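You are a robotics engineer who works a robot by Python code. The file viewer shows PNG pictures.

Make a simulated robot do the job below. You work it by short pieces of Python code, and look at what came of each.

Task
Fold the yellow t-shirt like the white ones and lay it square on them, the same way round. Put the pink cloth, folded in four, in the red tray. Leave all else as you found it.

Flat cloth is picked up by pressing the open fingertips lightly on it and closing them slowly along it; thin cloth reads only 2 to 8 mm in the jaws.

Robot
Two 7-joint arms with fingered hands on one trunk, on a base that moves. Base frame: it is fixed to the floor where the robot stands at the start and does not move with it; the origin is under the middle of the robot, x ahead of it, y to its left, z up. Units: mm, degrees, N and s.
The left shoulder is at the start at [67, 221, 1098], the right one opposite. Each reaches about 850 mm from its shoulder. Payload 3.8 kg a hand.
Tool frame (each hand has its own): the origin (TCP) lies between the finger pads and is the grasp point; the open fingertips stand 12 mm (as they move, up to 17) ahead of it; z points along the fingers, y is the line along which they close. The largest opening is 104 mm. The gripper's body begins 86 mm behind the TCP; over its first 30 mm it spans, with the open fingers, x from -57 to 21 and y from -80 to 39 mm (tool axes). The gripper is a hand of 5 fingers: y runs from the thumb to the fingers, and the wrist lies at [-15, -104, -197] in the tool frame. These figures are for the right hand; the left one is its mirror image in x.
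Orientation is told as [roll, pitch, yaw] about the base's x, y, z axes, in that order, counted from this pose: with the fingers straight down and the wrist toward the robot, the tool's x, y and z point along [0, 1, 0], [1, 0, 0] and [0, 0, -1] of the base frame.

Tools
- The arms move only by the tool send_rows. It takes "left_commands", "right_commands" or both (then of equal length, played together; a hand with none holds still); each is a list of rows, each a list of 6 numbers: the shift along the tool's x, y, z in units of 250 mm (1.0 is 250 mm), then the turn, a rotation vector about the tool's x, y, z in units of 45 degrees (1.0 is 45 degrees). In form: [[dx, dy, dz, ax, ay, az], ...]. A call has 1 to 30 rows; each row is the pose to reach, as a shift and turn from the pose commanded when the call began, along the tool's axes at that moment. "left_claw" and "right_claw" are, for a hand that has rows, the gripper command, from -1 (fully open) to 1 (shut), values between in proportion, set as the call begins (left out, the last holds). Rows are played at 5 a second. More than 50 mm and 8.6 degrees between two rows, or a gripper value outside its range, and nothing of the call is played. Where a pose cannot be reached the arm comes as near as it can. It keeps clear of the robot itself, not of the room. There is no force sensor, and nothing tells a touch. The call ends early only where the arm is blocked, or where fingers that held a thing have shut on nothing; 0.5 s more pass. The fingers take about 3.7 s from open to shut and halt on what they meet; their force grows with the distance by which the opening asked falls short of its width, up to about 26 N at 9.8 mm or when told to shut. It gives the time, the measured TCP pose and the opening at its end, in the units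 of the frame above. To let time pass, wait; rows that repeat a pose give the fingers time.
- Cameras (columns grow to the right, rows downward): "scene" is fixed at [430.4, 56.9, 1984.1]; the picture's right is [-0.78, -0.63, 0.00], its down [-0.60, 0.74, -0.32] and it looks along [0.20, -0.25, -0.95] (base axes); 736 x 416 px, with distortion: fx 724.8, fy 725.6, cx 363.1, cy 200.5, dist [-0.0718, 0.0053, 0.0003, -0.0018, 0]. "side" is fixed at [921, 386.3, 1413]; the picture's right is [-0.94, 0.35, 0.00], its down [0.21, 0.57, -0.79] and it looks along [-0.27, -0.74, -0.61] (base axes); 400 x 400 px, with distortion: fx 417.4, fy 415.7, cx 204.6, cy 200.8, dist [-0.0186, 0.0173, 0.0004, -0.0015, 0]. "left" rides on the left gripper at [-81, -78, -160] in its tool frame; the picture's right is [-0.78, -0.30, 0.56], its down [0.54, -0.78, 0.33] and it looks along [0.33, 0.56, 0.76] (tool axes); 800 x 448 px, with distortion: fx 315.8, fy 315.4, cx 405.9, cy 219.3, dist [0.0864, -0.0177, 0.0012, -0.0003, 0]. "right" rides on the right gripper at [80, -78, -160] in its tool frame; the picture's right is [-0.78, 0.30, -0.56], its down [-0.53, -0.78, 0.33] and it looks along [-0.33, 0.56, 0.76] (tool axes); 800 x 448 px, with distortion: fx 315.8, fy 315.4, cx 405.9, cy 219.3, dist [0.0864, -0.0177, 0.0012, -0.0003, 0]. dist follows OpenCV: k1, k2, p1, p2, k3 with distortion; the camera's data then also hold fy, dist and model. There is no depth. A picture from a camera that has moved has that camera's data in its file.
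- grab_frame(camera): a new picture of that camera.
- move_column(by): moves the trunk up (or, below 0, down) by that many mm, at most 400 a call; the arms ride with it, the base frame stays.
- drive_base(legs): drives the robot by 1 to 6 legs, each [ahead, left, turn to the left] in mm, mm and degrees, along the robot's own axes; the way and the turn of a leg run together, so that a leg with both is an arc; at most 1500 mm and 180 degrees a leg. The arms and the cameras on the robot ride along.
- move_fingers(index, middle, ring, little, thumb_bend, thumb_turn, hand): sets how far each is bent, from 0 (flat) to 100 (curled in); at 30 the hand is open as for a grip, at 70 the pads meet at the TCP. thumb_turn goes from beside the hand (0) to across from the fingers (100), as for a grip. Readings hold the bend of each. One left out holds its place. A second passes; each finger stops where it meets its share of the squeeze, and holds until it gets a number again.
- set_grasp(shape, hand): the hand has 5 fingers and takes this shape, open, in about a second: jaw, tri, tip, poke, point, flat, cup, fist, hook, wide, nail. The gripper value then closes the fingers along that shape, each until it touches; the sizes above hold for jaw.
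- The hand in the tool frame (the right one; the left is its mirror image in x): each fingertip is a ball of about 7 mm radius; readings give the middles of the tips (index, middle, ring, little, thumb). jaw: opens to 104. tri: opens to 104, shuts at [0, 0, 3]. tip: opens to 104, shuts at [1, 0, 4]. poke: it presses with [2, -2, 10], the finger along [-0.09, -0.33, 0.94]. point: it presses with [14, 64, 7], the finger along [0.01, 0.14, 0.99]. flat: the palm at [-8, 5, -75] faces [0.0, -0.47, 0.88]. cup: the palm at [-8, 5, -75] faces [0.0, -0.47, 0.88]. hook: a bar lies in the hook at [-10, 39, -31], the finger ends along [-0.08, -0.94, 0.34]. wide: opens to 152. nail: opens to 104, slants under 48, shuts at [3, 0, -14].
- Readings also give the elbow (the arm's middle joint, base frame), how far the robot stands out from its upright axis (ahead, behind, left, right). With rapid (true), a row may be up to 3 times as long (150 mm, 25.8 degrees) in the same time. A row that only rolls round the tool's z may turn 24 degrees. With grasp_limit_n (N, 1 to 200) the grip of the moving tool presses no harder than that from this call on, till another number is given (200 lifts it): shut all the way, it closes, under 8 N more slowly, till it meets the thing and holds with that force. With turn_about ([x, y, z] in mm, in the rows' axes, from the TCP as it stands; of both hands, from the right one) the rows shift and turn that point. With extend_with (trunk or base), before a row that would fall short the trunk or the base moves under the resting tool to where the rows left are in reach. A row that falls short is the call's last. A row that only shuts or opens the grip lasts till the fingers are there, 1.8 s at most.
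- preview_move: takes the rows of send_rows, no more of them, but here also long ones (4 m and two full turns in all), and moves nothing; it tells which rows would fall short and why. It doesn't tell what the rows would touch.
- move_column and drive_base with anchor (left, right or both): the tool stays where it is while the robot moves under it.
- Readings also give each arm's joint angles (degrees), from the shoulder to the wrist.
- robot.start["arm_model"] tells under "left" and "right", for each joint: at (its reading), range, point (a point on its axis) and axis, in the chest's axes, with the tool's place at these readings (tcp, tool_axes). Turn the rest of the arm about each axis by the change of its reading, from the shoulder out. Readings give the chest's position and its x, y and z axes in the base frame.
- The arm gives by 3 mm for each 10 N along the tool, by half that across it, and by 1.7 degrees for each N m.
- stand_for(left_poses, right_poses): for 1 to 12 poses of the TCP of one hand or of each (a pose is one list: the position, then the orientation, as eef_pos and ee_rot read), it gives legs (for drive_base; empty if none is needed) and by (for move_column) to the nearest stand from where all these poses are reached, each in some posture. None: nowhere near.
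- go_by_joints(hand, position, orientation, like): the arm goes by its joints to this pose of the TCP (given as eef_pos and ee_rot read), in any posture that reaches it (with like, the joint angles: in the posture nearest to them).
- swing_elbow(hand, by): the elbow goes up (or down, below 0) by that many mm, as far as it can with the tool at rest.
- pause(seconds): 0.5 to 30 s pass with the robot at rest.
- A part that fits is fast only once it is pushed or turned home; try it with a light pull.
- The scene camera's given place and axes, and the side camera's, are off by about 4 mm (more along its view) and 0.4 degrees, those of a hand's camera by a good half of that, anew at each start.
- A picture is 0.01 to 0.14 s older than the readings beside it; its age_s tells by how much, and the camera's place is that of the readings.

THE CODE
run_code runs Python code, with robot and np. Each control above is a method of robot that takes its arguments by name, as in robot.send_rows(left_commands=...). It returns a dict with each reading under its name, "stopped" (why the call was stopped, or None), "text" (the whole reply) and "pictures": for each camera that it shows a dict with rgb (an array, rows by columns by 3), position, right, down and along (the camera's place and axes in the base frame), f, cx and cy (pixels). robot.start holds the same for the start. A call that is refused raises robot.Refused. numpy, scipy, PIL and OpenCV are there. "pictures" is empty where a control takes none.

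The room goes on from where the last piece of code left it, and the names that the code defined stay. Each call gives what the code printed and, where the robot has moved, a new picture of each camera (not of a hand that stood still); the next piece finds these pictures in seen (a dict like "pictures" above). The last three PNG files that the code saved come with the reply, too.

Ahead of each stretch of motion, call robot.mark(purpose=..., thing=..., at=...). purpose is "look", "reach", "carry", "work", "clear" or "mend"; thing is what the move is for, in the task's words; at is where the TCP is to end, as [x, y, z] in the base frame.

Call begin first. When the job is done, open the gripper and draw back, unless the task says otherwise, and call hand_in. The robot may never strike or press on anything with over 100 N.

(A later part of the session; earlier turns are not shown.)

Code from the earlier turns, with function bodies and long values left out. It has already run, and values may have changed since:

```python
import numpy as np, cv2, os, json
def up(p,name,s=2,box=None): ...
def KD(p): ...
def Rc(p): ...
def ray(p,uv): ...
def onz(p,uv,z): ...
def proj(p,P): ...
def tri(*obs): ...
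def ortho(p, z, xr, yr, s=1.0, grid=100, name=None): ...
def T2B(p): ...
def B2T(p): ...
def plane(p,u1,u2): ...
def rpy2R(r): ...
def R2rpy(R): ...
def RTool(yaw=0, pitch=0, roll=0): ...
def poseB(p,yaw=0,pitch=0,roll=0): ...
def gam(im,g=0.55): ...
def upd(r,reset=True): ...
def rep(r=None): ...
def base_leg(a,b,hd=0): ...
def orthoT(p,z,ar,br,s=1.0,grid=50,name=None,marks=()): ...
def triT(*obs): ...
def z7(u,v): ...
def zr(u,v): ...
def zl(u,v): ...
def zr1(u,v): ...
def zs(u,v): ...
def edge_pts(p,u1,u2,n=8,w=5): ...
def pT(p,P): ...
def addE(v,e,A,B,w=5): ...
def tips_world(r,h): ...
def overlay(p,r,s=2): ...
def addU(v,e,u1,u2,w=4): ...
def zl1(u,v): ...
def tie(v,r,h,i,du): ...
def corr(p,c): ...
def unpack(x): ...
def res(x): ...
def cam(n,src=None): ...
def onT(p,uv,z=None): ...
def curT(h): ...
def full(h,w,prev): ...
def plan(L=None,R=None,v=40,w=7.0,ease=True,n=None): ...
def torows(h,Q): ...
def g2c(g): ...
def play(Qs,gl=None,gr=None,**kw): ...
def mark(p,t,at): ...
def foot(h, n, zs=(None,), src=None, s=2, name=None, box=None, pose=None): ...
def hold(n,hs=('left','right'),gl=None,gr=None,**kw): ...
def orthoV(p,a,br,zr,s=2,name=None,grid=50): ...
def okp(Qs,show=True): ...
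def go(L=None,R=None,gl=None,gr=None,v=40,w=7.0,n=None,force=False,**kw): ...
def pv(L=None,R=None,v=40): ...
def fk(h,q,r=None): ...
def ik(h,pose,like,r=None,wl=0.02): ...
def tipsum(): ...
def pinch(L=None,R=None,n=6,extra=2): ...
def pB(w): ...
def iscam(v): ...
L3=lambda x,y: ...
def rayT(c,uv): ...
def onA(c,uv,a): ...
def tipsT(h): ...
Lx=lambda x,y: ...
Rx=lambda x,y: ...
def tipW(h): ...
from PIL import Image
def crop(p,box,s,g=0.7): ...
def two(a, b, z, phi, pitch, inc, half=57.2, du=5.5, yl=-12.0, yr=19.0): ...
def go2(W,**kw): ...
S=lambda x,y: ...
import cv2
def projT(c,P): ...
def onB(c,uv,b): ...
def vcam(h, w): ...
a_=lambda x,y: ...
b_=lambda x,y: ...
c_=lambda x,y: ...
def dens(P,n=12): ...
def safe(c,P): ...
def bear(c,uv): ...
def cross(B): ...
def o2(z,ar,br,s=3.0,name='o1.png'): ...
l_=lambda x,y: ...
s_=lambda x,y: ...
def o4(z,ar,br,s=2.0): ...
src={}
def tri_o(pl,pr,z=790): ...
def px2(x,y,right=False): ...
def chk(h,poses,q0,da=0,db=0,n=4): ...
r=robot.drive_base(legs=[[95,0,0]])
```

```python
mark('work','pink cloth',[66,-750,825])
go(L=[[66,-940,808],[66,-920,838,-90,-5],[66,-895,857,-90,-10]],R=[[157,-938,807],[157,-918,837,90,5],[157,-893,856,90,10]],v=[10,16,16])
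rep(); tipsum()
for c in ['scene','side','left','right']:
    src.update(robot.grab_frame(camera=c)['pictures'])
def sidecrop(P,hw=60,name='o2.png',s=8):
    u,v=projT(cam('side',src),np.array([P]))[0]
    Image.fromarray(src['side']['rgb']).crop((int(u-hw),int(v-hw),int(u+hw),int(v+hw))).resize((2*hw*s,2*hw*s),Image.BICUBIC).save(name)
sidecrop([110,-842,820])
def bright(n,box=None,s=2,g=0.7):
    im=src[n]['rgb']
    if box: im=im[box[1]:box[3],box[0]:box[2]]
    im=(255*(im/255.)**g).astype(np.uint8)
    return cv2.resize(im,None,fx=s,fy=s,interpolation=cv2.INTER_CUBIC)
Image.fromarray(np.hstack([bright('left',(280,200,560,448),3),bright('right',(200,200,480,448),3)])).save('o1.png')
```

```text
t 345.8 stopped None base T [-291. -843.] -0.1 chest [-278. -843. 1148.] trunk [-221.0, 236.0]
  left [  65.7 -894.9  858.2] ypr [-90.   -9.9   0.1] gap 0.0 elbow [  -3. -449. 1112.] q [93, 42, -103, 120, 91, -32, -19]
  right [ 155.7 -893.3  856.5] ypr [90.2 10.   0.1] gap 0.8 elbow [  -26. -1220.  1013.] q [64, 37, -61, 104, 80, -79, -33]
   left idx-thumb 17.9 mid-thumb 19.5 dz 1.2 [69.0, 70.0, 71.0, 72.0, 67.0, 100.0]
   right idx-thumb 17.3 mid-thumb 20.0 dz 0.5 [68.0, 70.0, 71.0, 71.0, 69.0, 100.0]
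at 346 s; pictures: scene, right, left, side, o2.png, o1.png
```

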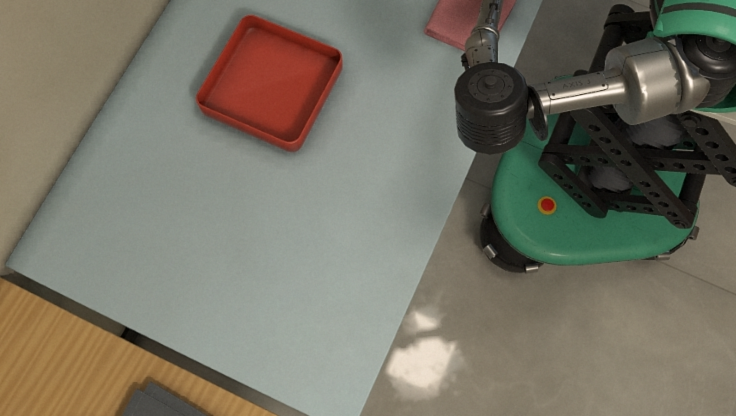

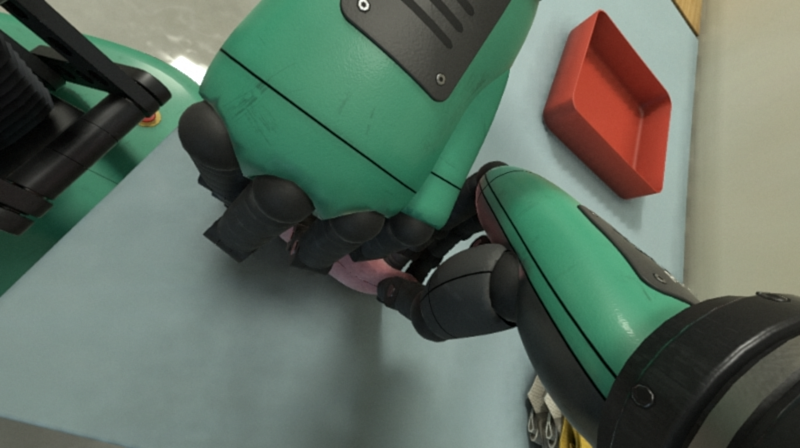

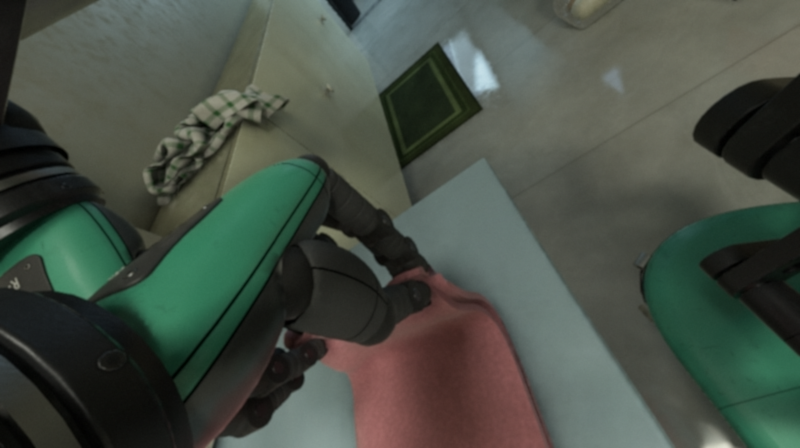

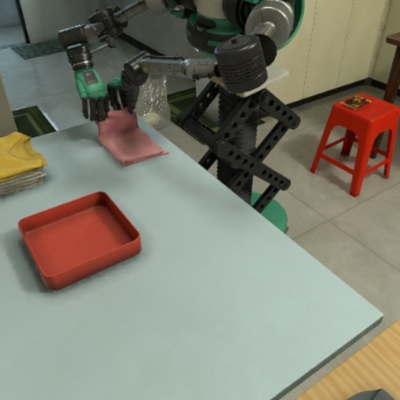

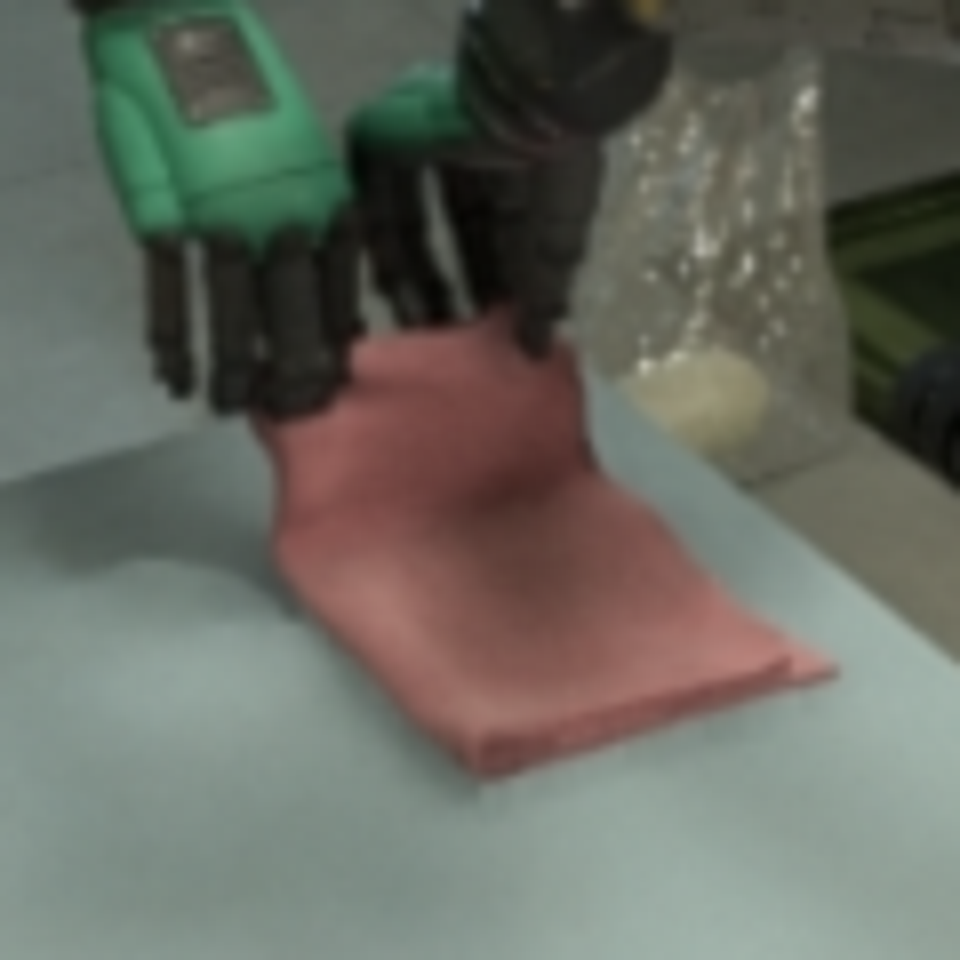

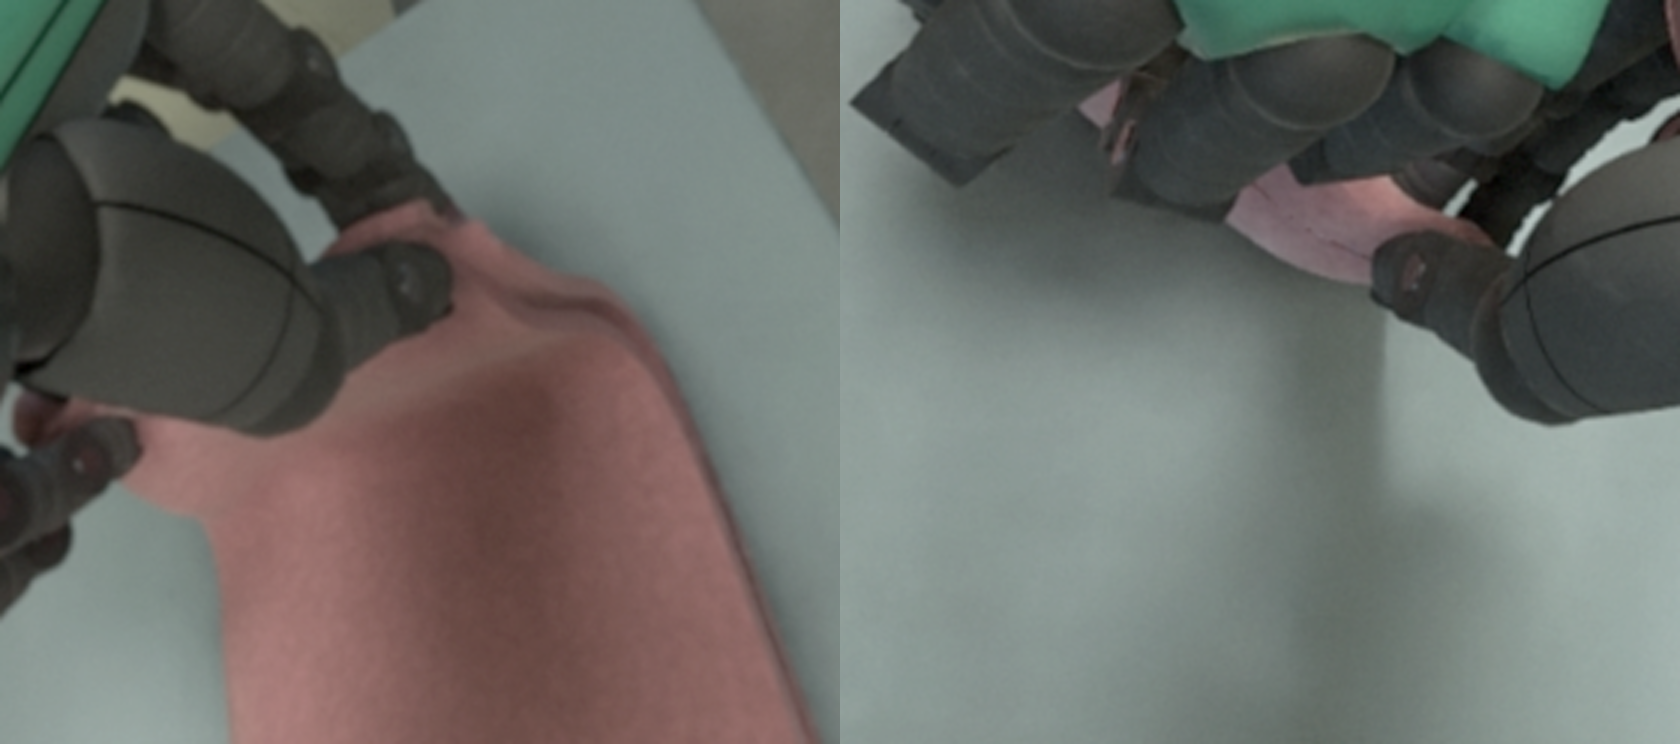

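```python
o4(790,(0,220),(-980,-680))
```

```text
at 346 s; pictures: o1.png
```

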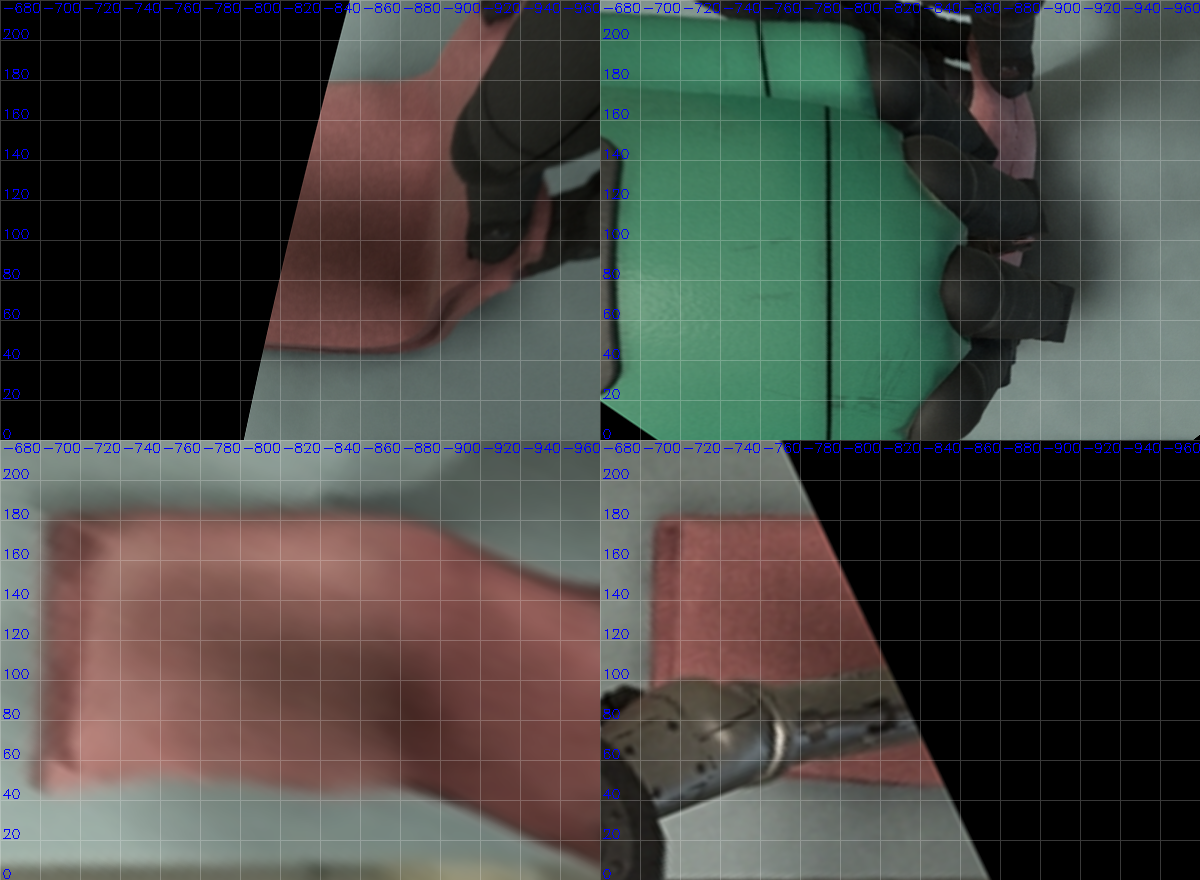

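```python
go(L=[[66,-868,871,-90,-14],[66,-838,876,-90,-18],[66,-806,868,-90,-23],[66,-778,850,-90,-27],[66,-760,832,-90,-30]],R=[[157,-866,870,90,14],[157,-836,875,90,18],[157,-804,867,90,23],[157,-776,850,90,27],[157,-758,833,90,30]],v=16)
rep(); tipsum()
for c in ['scene','side','left','right']:
    src.update(robot.grab_frame(camera=c)['pictures'])
sidecrop([110,-800,810],hw=50)
o4(790,(0,220),(-920,-660),s=2.5)
```

```text
t 348.5 stopped None base T [-291. -843.] -0.1 chest [-278. -842. 1148.] trunk [-221.0, 236.0]
  left [  65.2 -760.2  832.7] ypr [-90.  -29.8   0.1] gap 0.0 elbow [-136. -355. 1073.] q [64, 71, -85, 117, 143, -37, -92]
  right [ 155.7 -758.3  833.3] ypr [90.  30.1 -0.1] gap 0.4 elbow [   34. -1048.  1032.] q [75, 3, -76, 77, 66, -90, -20]
   left idx-thumb 15.6 mid-thumb 19.3 dz 0.7 [69.0, 69.0, 71.0, 72.0, 67.0, 100.0]
   right idx-thumb 18.0 mid-thumb 20.0 dz 0.3 [69.0, 70.0, 71.0, 71.0, 69.0, 100.0]
at 348 s; pictures: scene, right, left, side, o2.png, o1.png
```

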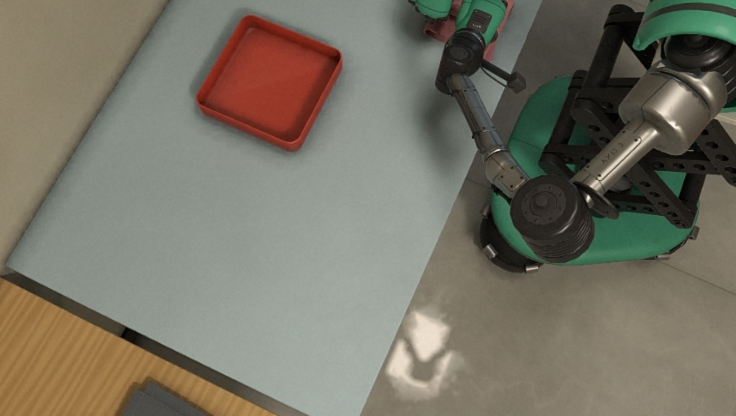

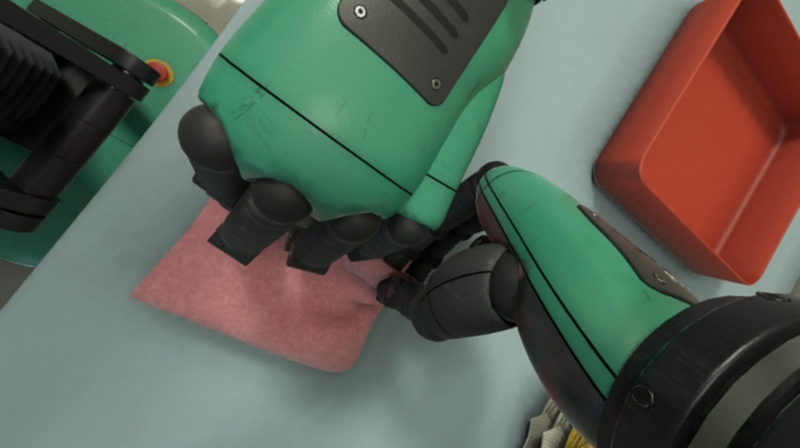

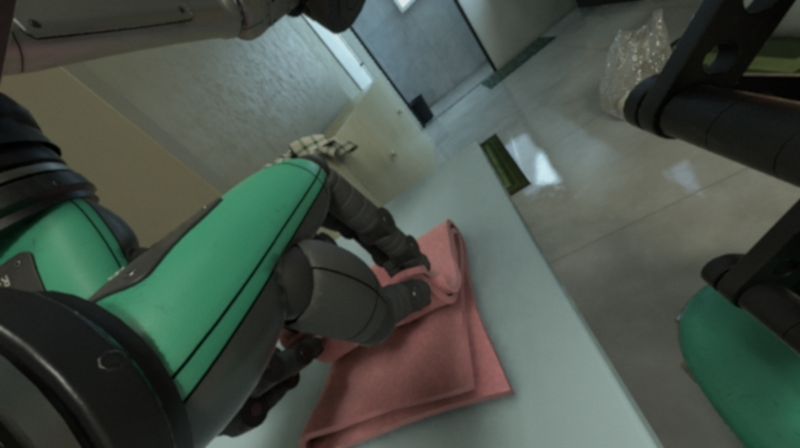

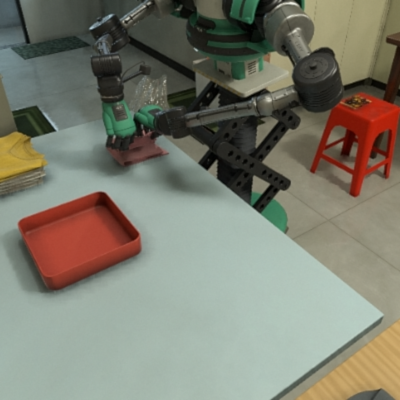

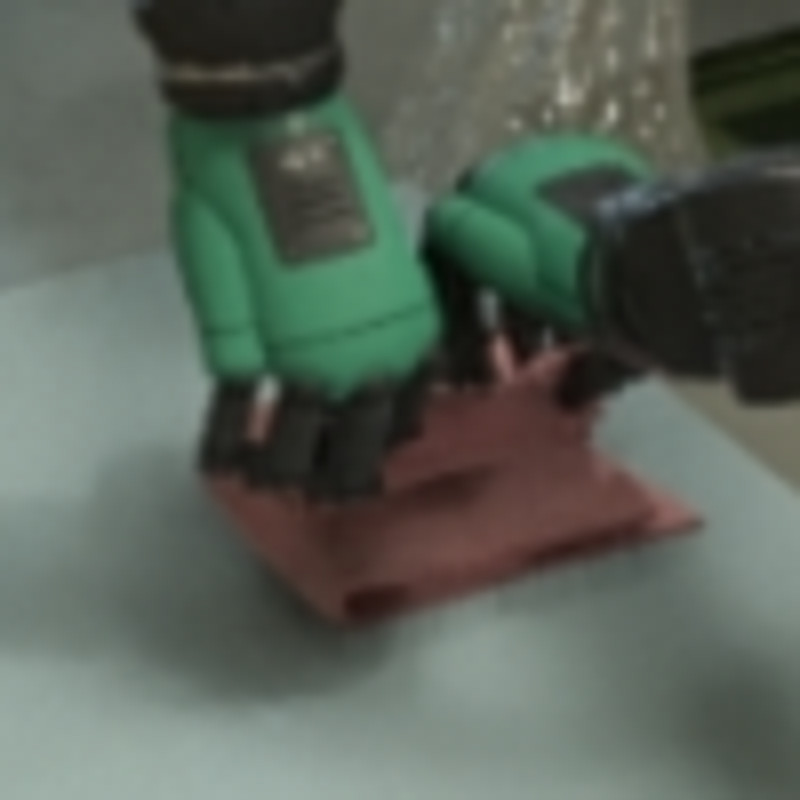

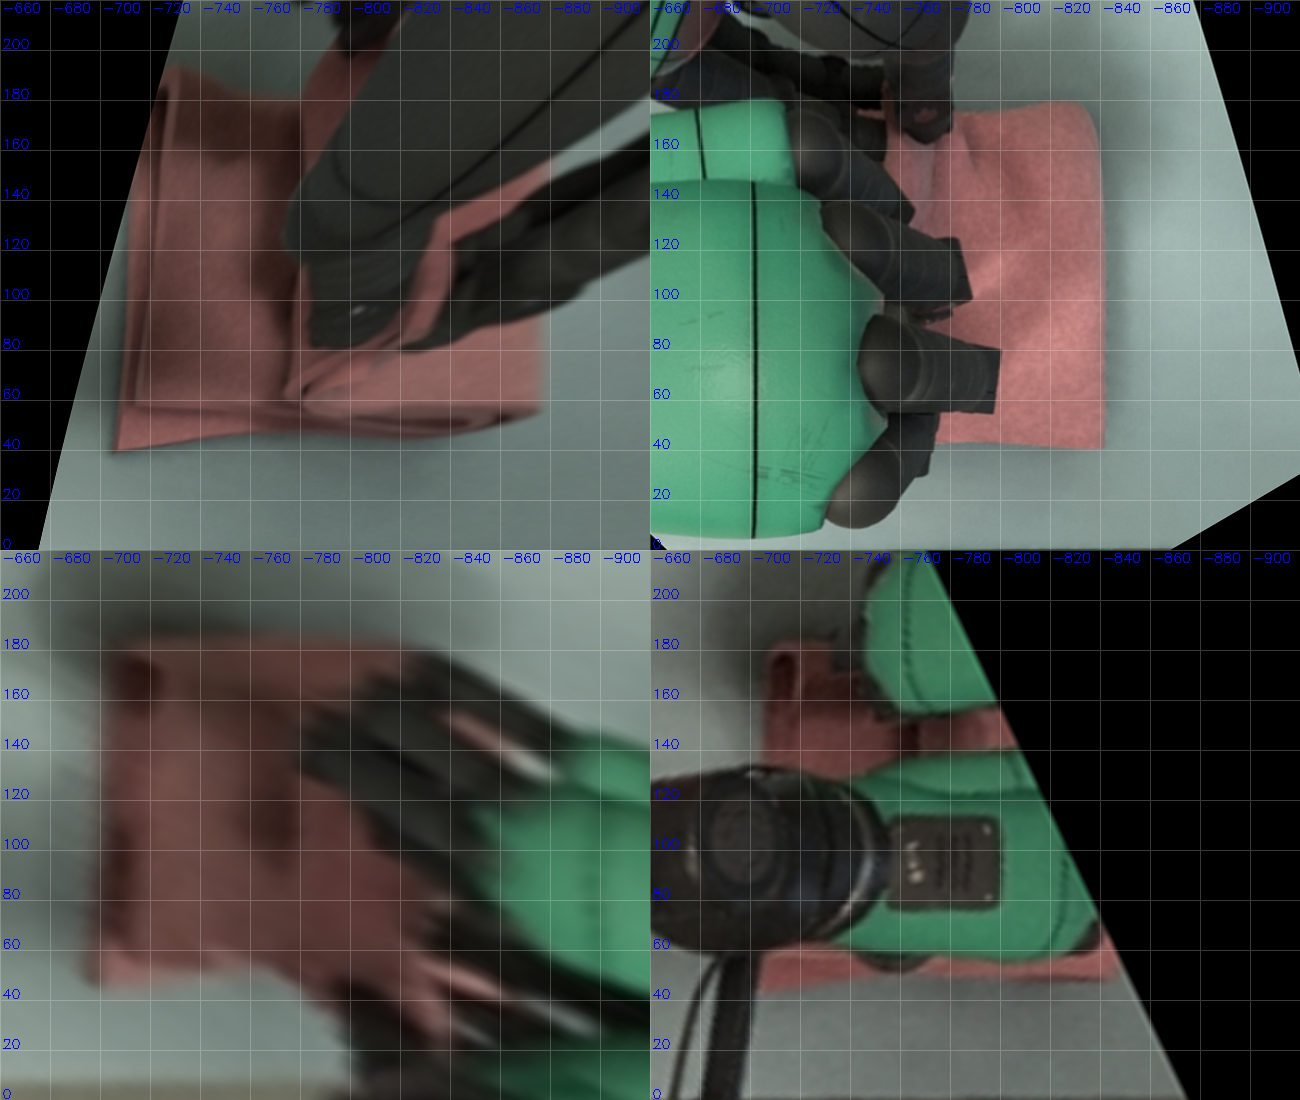

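```python
mark('work','pink cloth',[66,-763,825])
Q1=plan(L=[[66,-763,825]],R=[[157,-761,828]],v=6)
play(Q1)
mark('clear','pink cloth',[70,-685,862])
hold(3,gl=32,gr=32)
ok=go(L=[[64,-735,826],[62,-700,833,-90,-27],[64,-686,862,-90,-15]],R=[[159,-733,829],[161,-698,837,90,27],[163,-686,866,90,15]],gl=38,gr=38,v=[12,16,22])
rep()
for c in ['scene','side','left','right']:
    src.update(robot.grab_frame(camera=c)['pictures'])
sidecrop([110,-780,810],hw=50)
o4(805,(0,220),(-900,-640),s=2.5)
```

```text
t 353.5 stopped None base T [-291. -843.] 0.0 chest [-278. -842. 1148.] trunk [-221.0, 236.0]
  left [  63.2 -685.2  862.8] ypr [-90.1 -14.8   0. ] gap 38.0 elbow [-171. -337. 1112.] q [71, 81, -82, 123, 126, -48, -72]
  right [ 161.9 -685.4  866.3] ypr [90.1 15.  -0. ] gap 37.2 elbow [   47. -1038.  1077.] q [85, 1, -83, 74, 82, -72, -19]
at 353 s; pictures: scene, right, left, side, o2.png, o1.png
```

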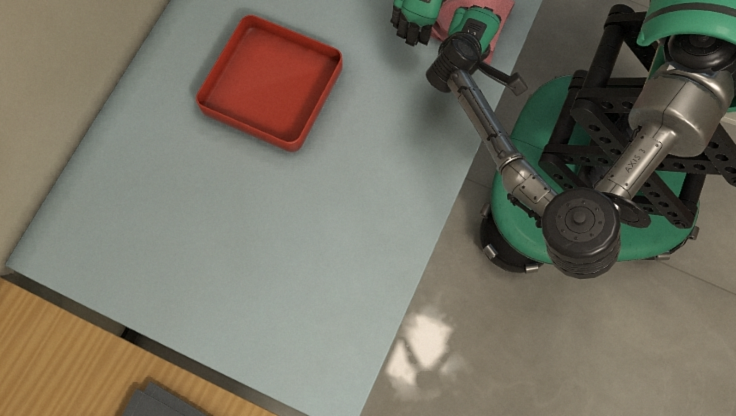

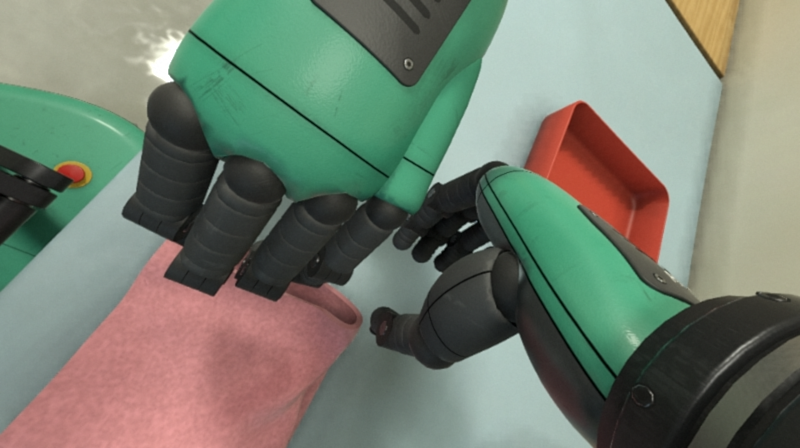

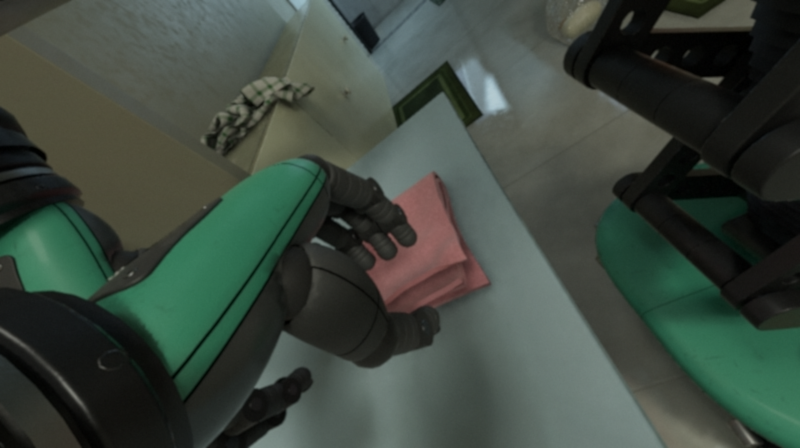

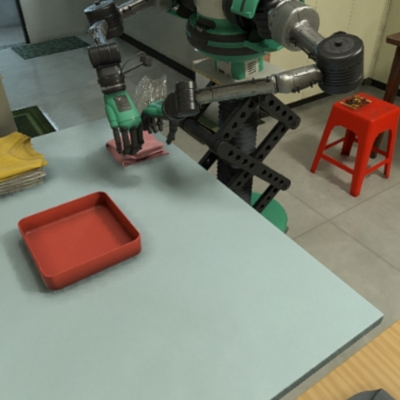

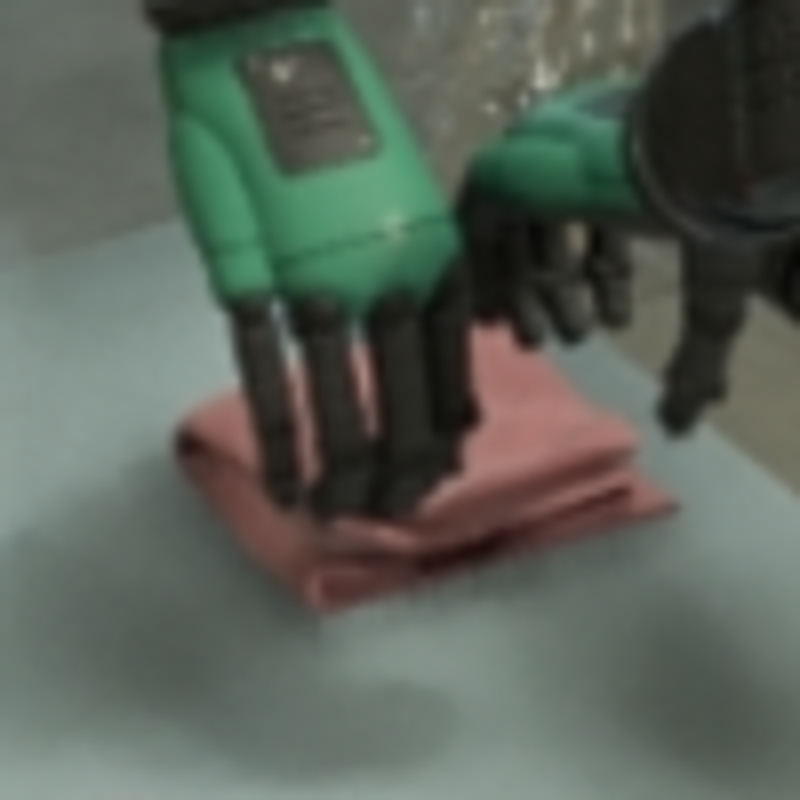

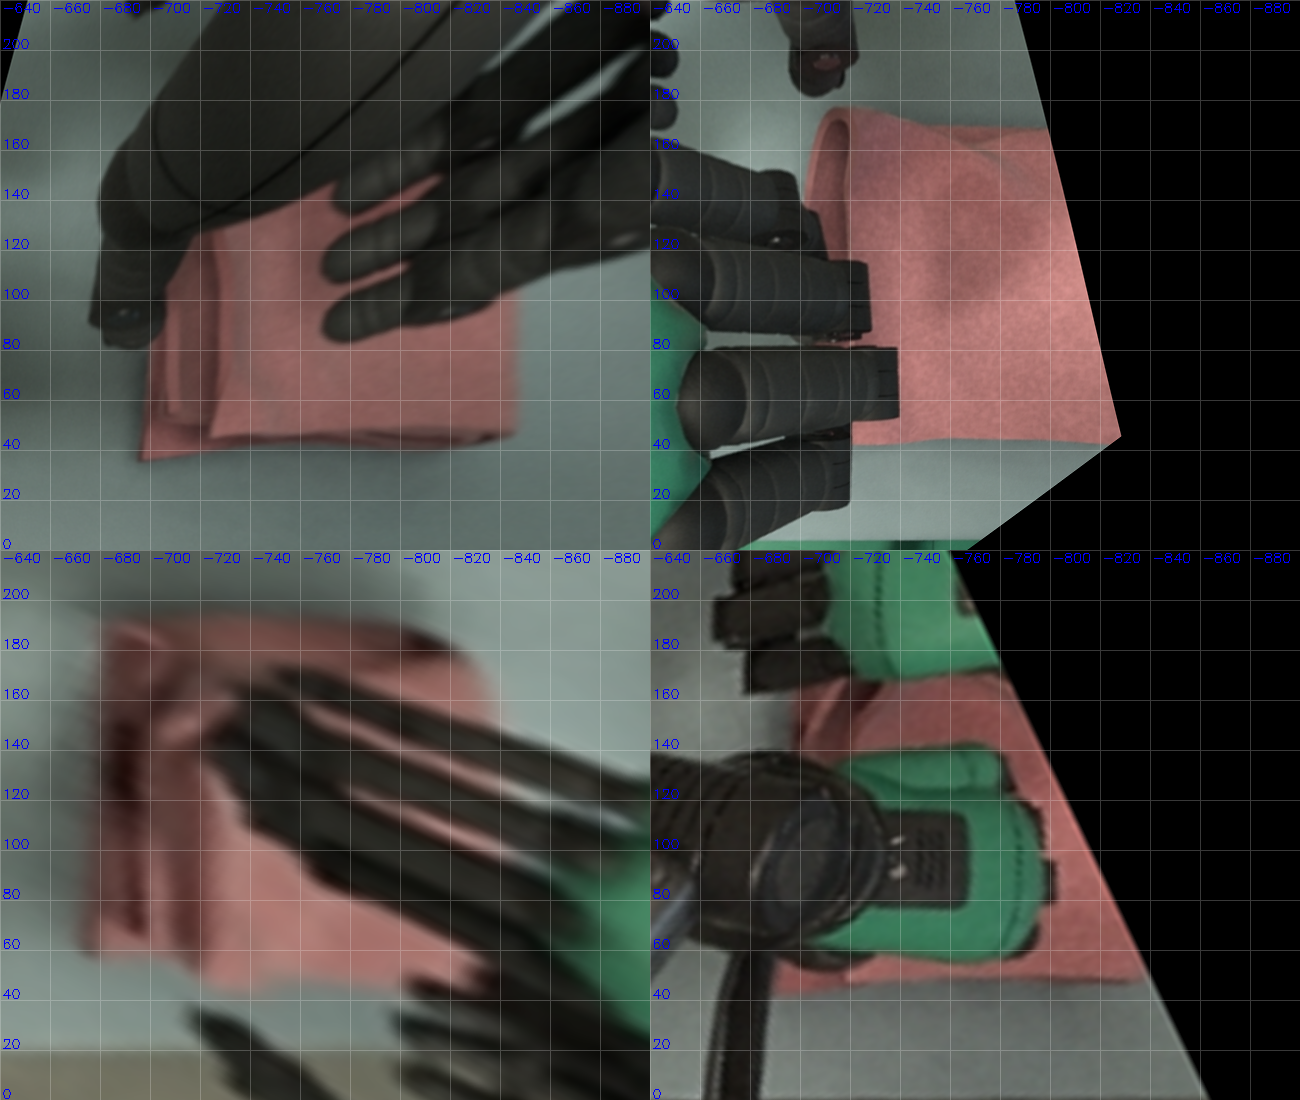

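```python
mark('reach','pink cloth',[100,-728,795])
go(L=[[66,-695,866,-90,-10],[85,-712,860,-90,-3],[100,-726,848,-90,0]],R=[[168,-770,890,88,8],[160,-880,905,75,-5],[130,-970,905,60,-15]],gl=50,gr=38,v=38)
rep()
for c in ['scene','side','left','right']:
    src.update(robot.grab_frame(camera=c)['pictures'])
sidecrop([110,-780,810],hw=50)
o4(805,(0,220),(-900,-640),s=2.5)
```

```text
t 355.8 stopped None base T [-291. -843.] 0.0 chest [-278. -842. 1147.] trunk [-221.0, 236.0]
  left [  99.4 -725.8  848.9] ypr [-90.1   0.    0. ] gap 50.2 elbow [ -94. -370. 1092.] q [78, 64, -84, 119, 101, -54, -44]
  right [ 128.6 -969.6  905.6] ypr [ 60.2 -15.3  -0.2] gap 37.2 elbow [ -164. -1344.  1100.] q [60, 79, -64, 130, 90, -34, -17]
at 356 s; pictures: scene, right, left, side, o2.png, o1.png
```

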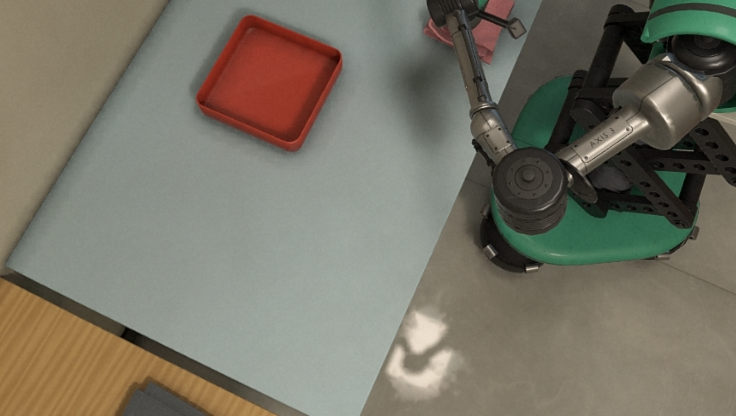

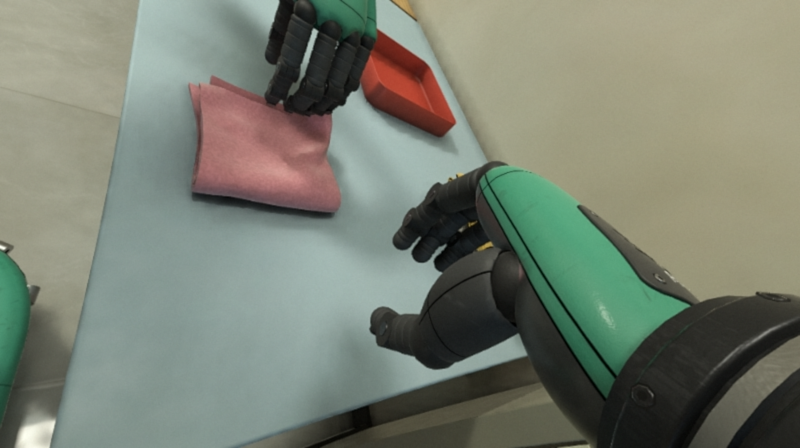

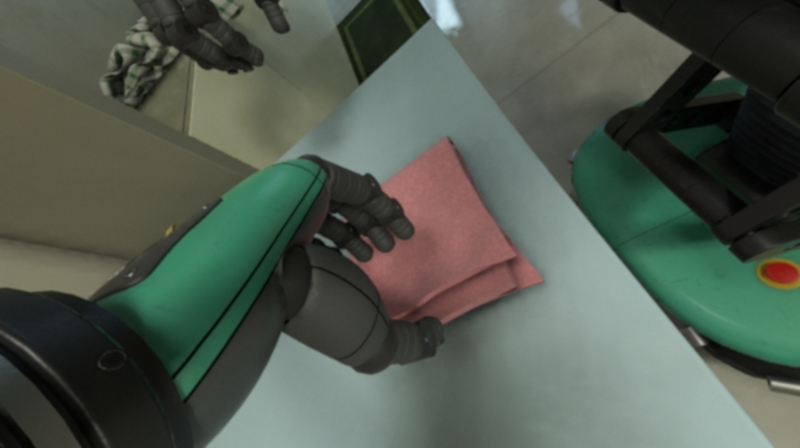

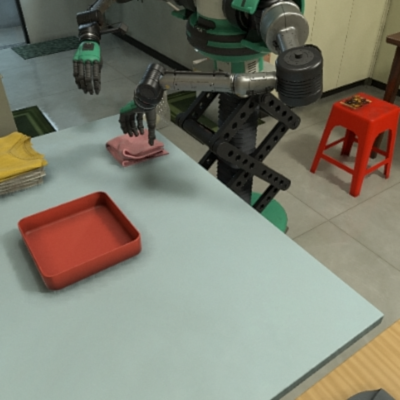

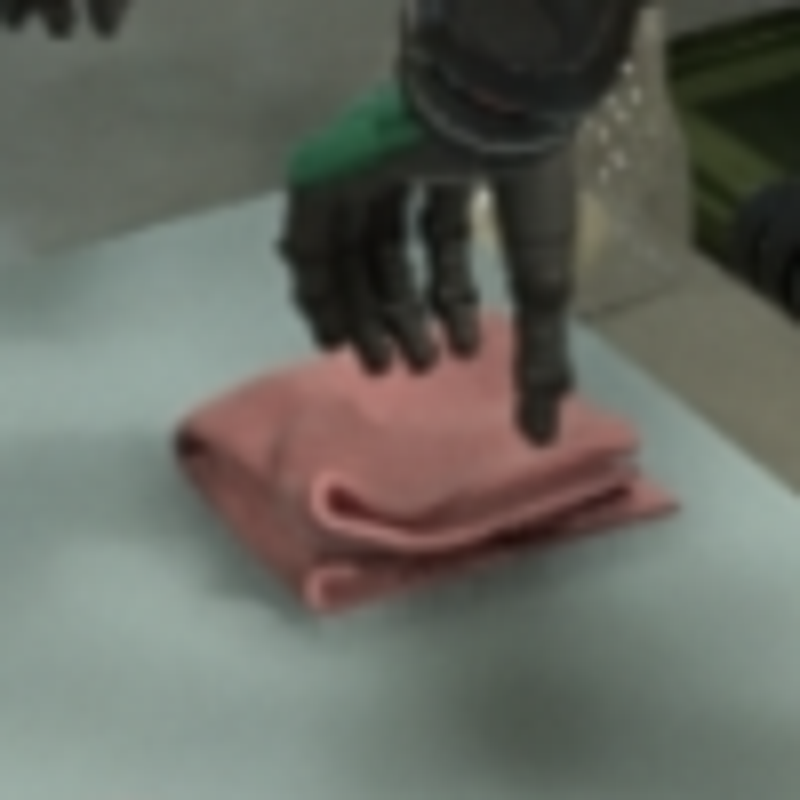

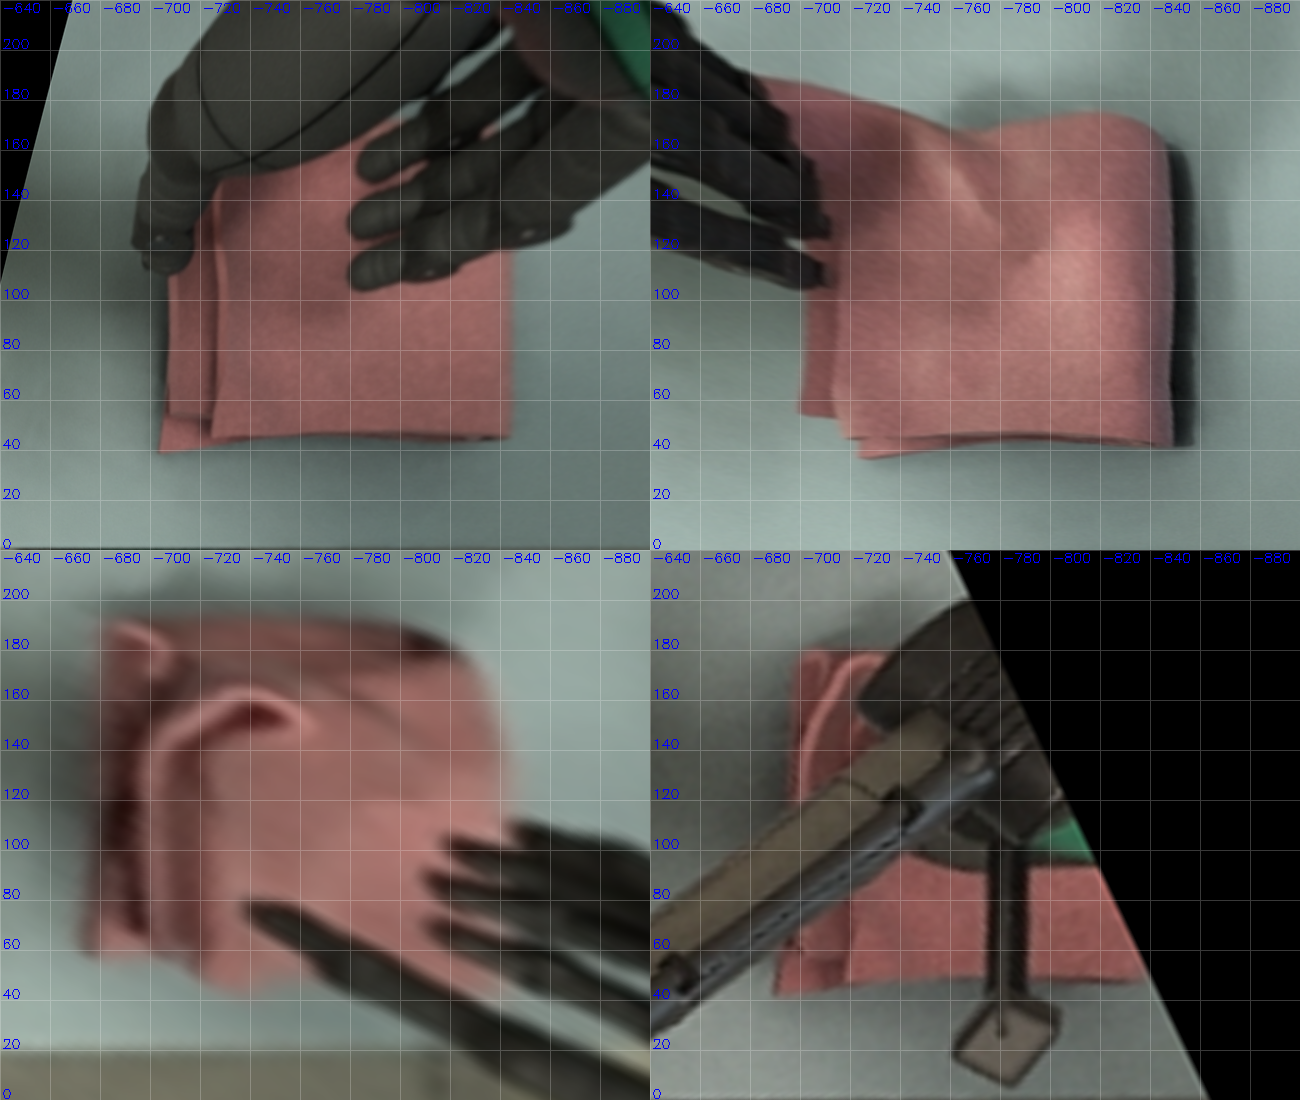

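```python
mark('reach','pink cloth',[102,-732,794])
go(L=[[102,-731,820,-90,-4],[102,-732,804,-90,-6],[102,-732,794.5,-90,-6]],gl=56,v=[16,10,6])
tipsum(); print(tipW('left').round(1))
for c in ['left','right','side']:
    src.update(robot.grab_frame(camera=c)['pictures'])
Image.fromarray(bright('left',(300,120,600,400),4)).save('o1.png')
sidecrop([110,-760,810],hw=40,s=10)
```

```text
left idx-thumb 70.3 mid-thumb 72.1 dz 4.7 [49.0, 49.0, 49.0, 49.0, 49.0, 100.0]
   right idx-thumb 54.1 mid-thumb 54.8 dz 0.3 [55.0, 55.0, 55.0, 56.0, 56.0, 100.0]
[[  95.8 -766.   794.2]
 [ 113.3 -767.   794.5]
 [ 128.4 -766.9  798.2]
 [ 144.3 -769.5  810.3]
 [ 101.4 -696.2  787.4]]
at 357 s; pictures: scene, left, side, o1.png, o2.png
```

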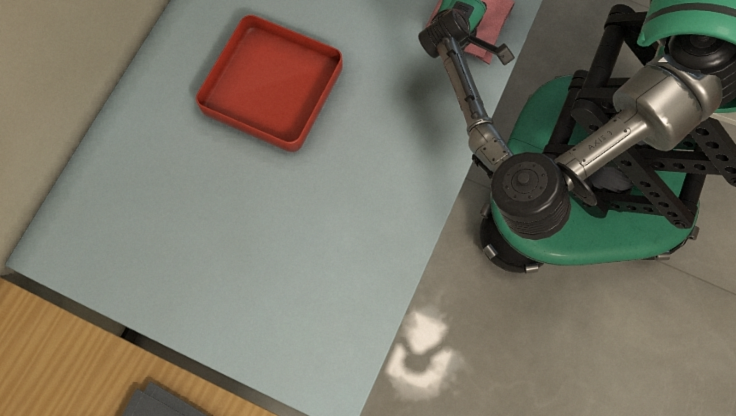

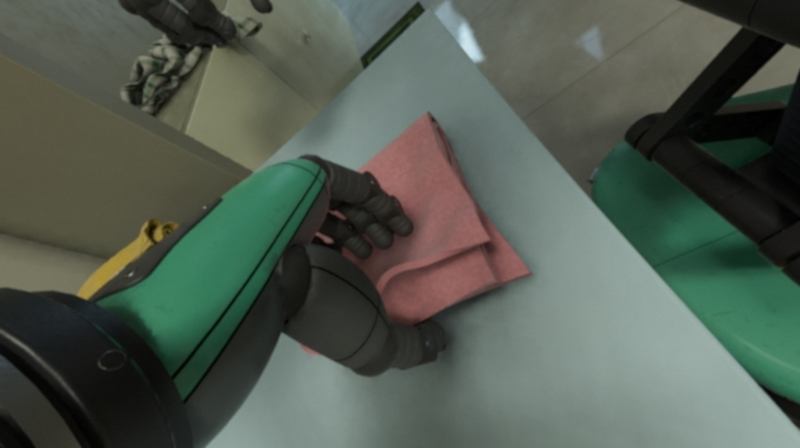

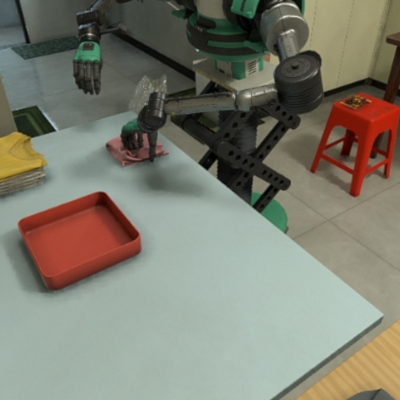

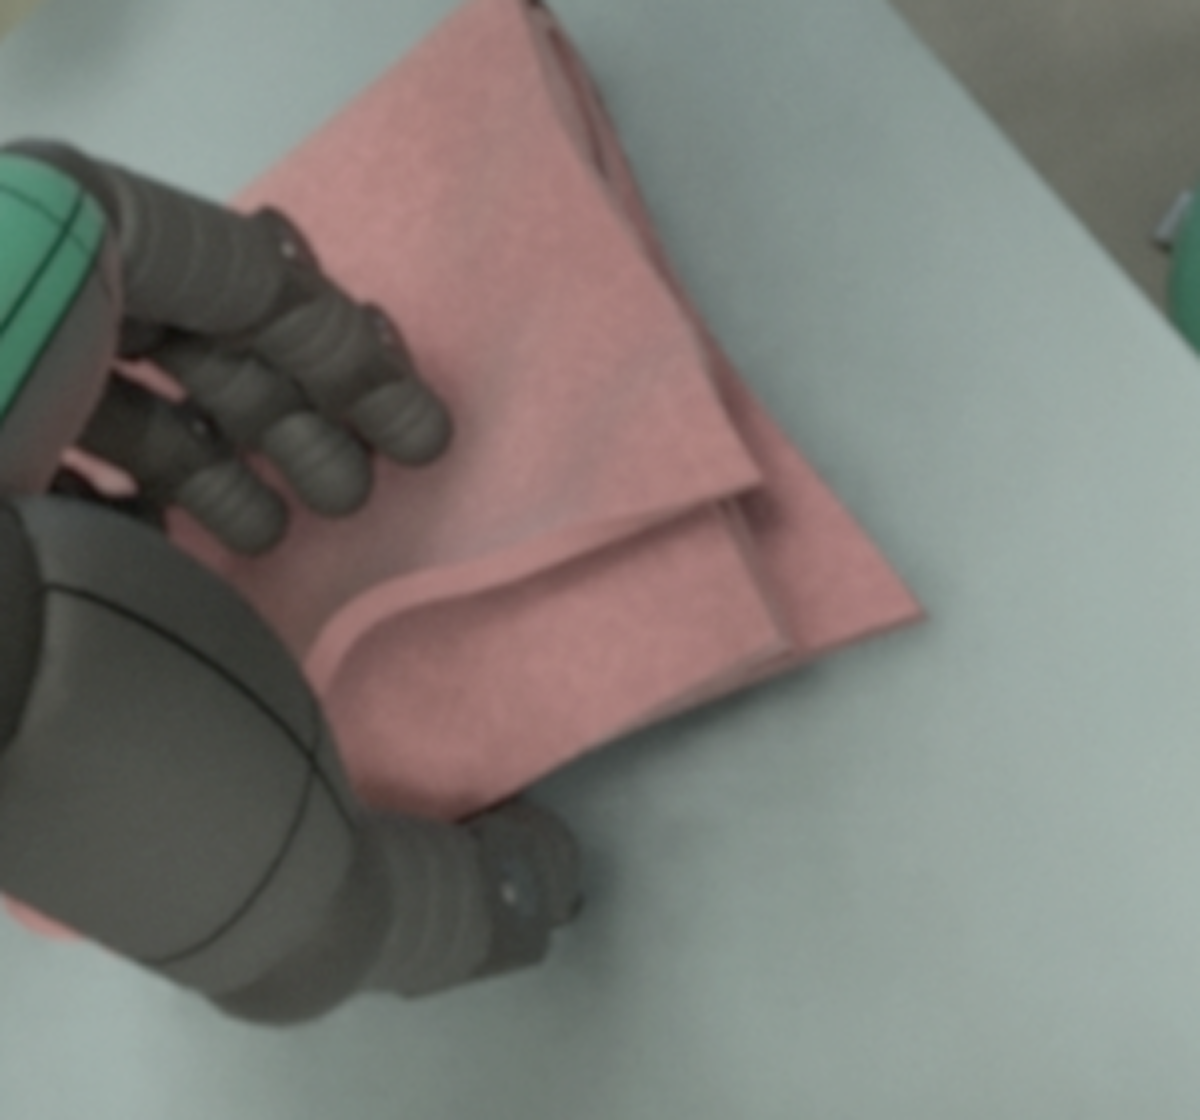

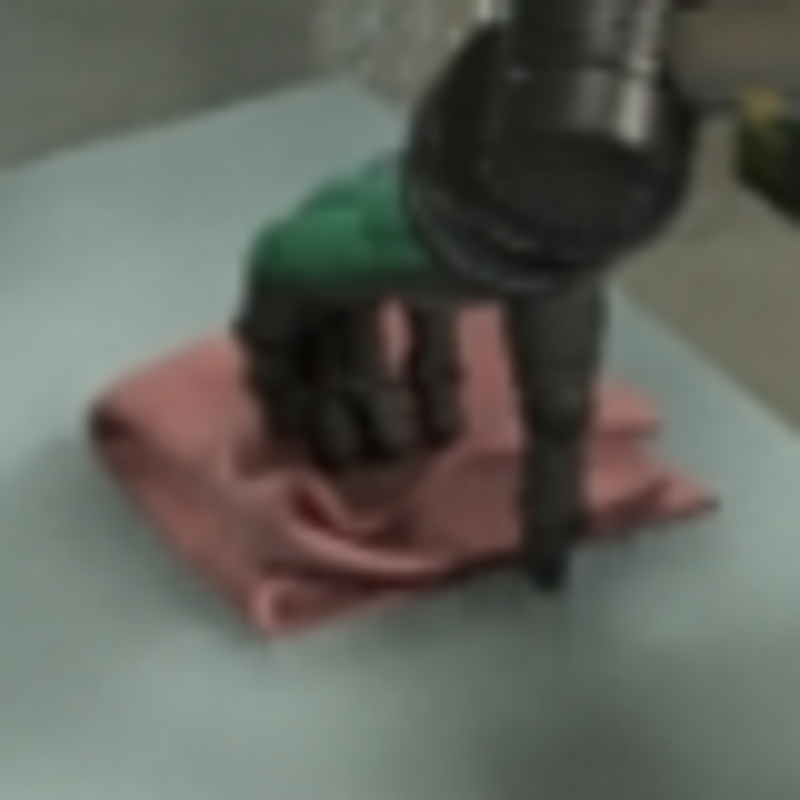

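```python
mark('reach','pink cloth',[102,-746,795])
pinch(L=[[102,-747,795,-90,-13]],n=9,extra=2)
tipsum(); print(tipW('left').round(1))
mark('carry','pink cloth',[350,-488,805])
go(L=[[102,-748,806,-90,-12],[104,-752,835,-90,-10]],v=[7,12])
tipsum()
for c in ['left','right','side','scene']:
    src.update(robot.grab_frame(camera=c)['pictures'])
Image.fromarray(np.hstack([bright('left',(320,140,560,380),4),bright('right',(150,30,390,270),4)])).save('o1.png')
sidecrop([110,-760,815],hw=40,s=10)
```

```text
left idx-thumb 24.1 mid-thumb 24.4 dz 5.1 [64.0, 65.0, 69.0, 70.0, 68.0, 100.0]
   right idx-thumb 54.1 mid-thumb 54.8 dz 0.4 [55.0, 55.0, 55.0, 56.0, 56.0, 100.0]
[[  96.2 -762.7  794.5]
 [ 112.6 -761.5  793.5]
 [ 129.3 -755.6  796.8]
 [ 143.6 -753.5  809.3]
 [ 102.1 -739.6  790.8]]
   left idx-thumb 23.8 mid-thumb 24.2 dz 0.6 [64.0, 65.0, 70.0, 70.0, 69.0, 100.0]
   right idx-thumb 54.1 mid-thumb 54.8 dz 0.4 [55.0, 55.0, 55.0, 56.0, 56.0, 100.0]
at 362 s; pictures: scene, left, side, o1.png, o2.png
```

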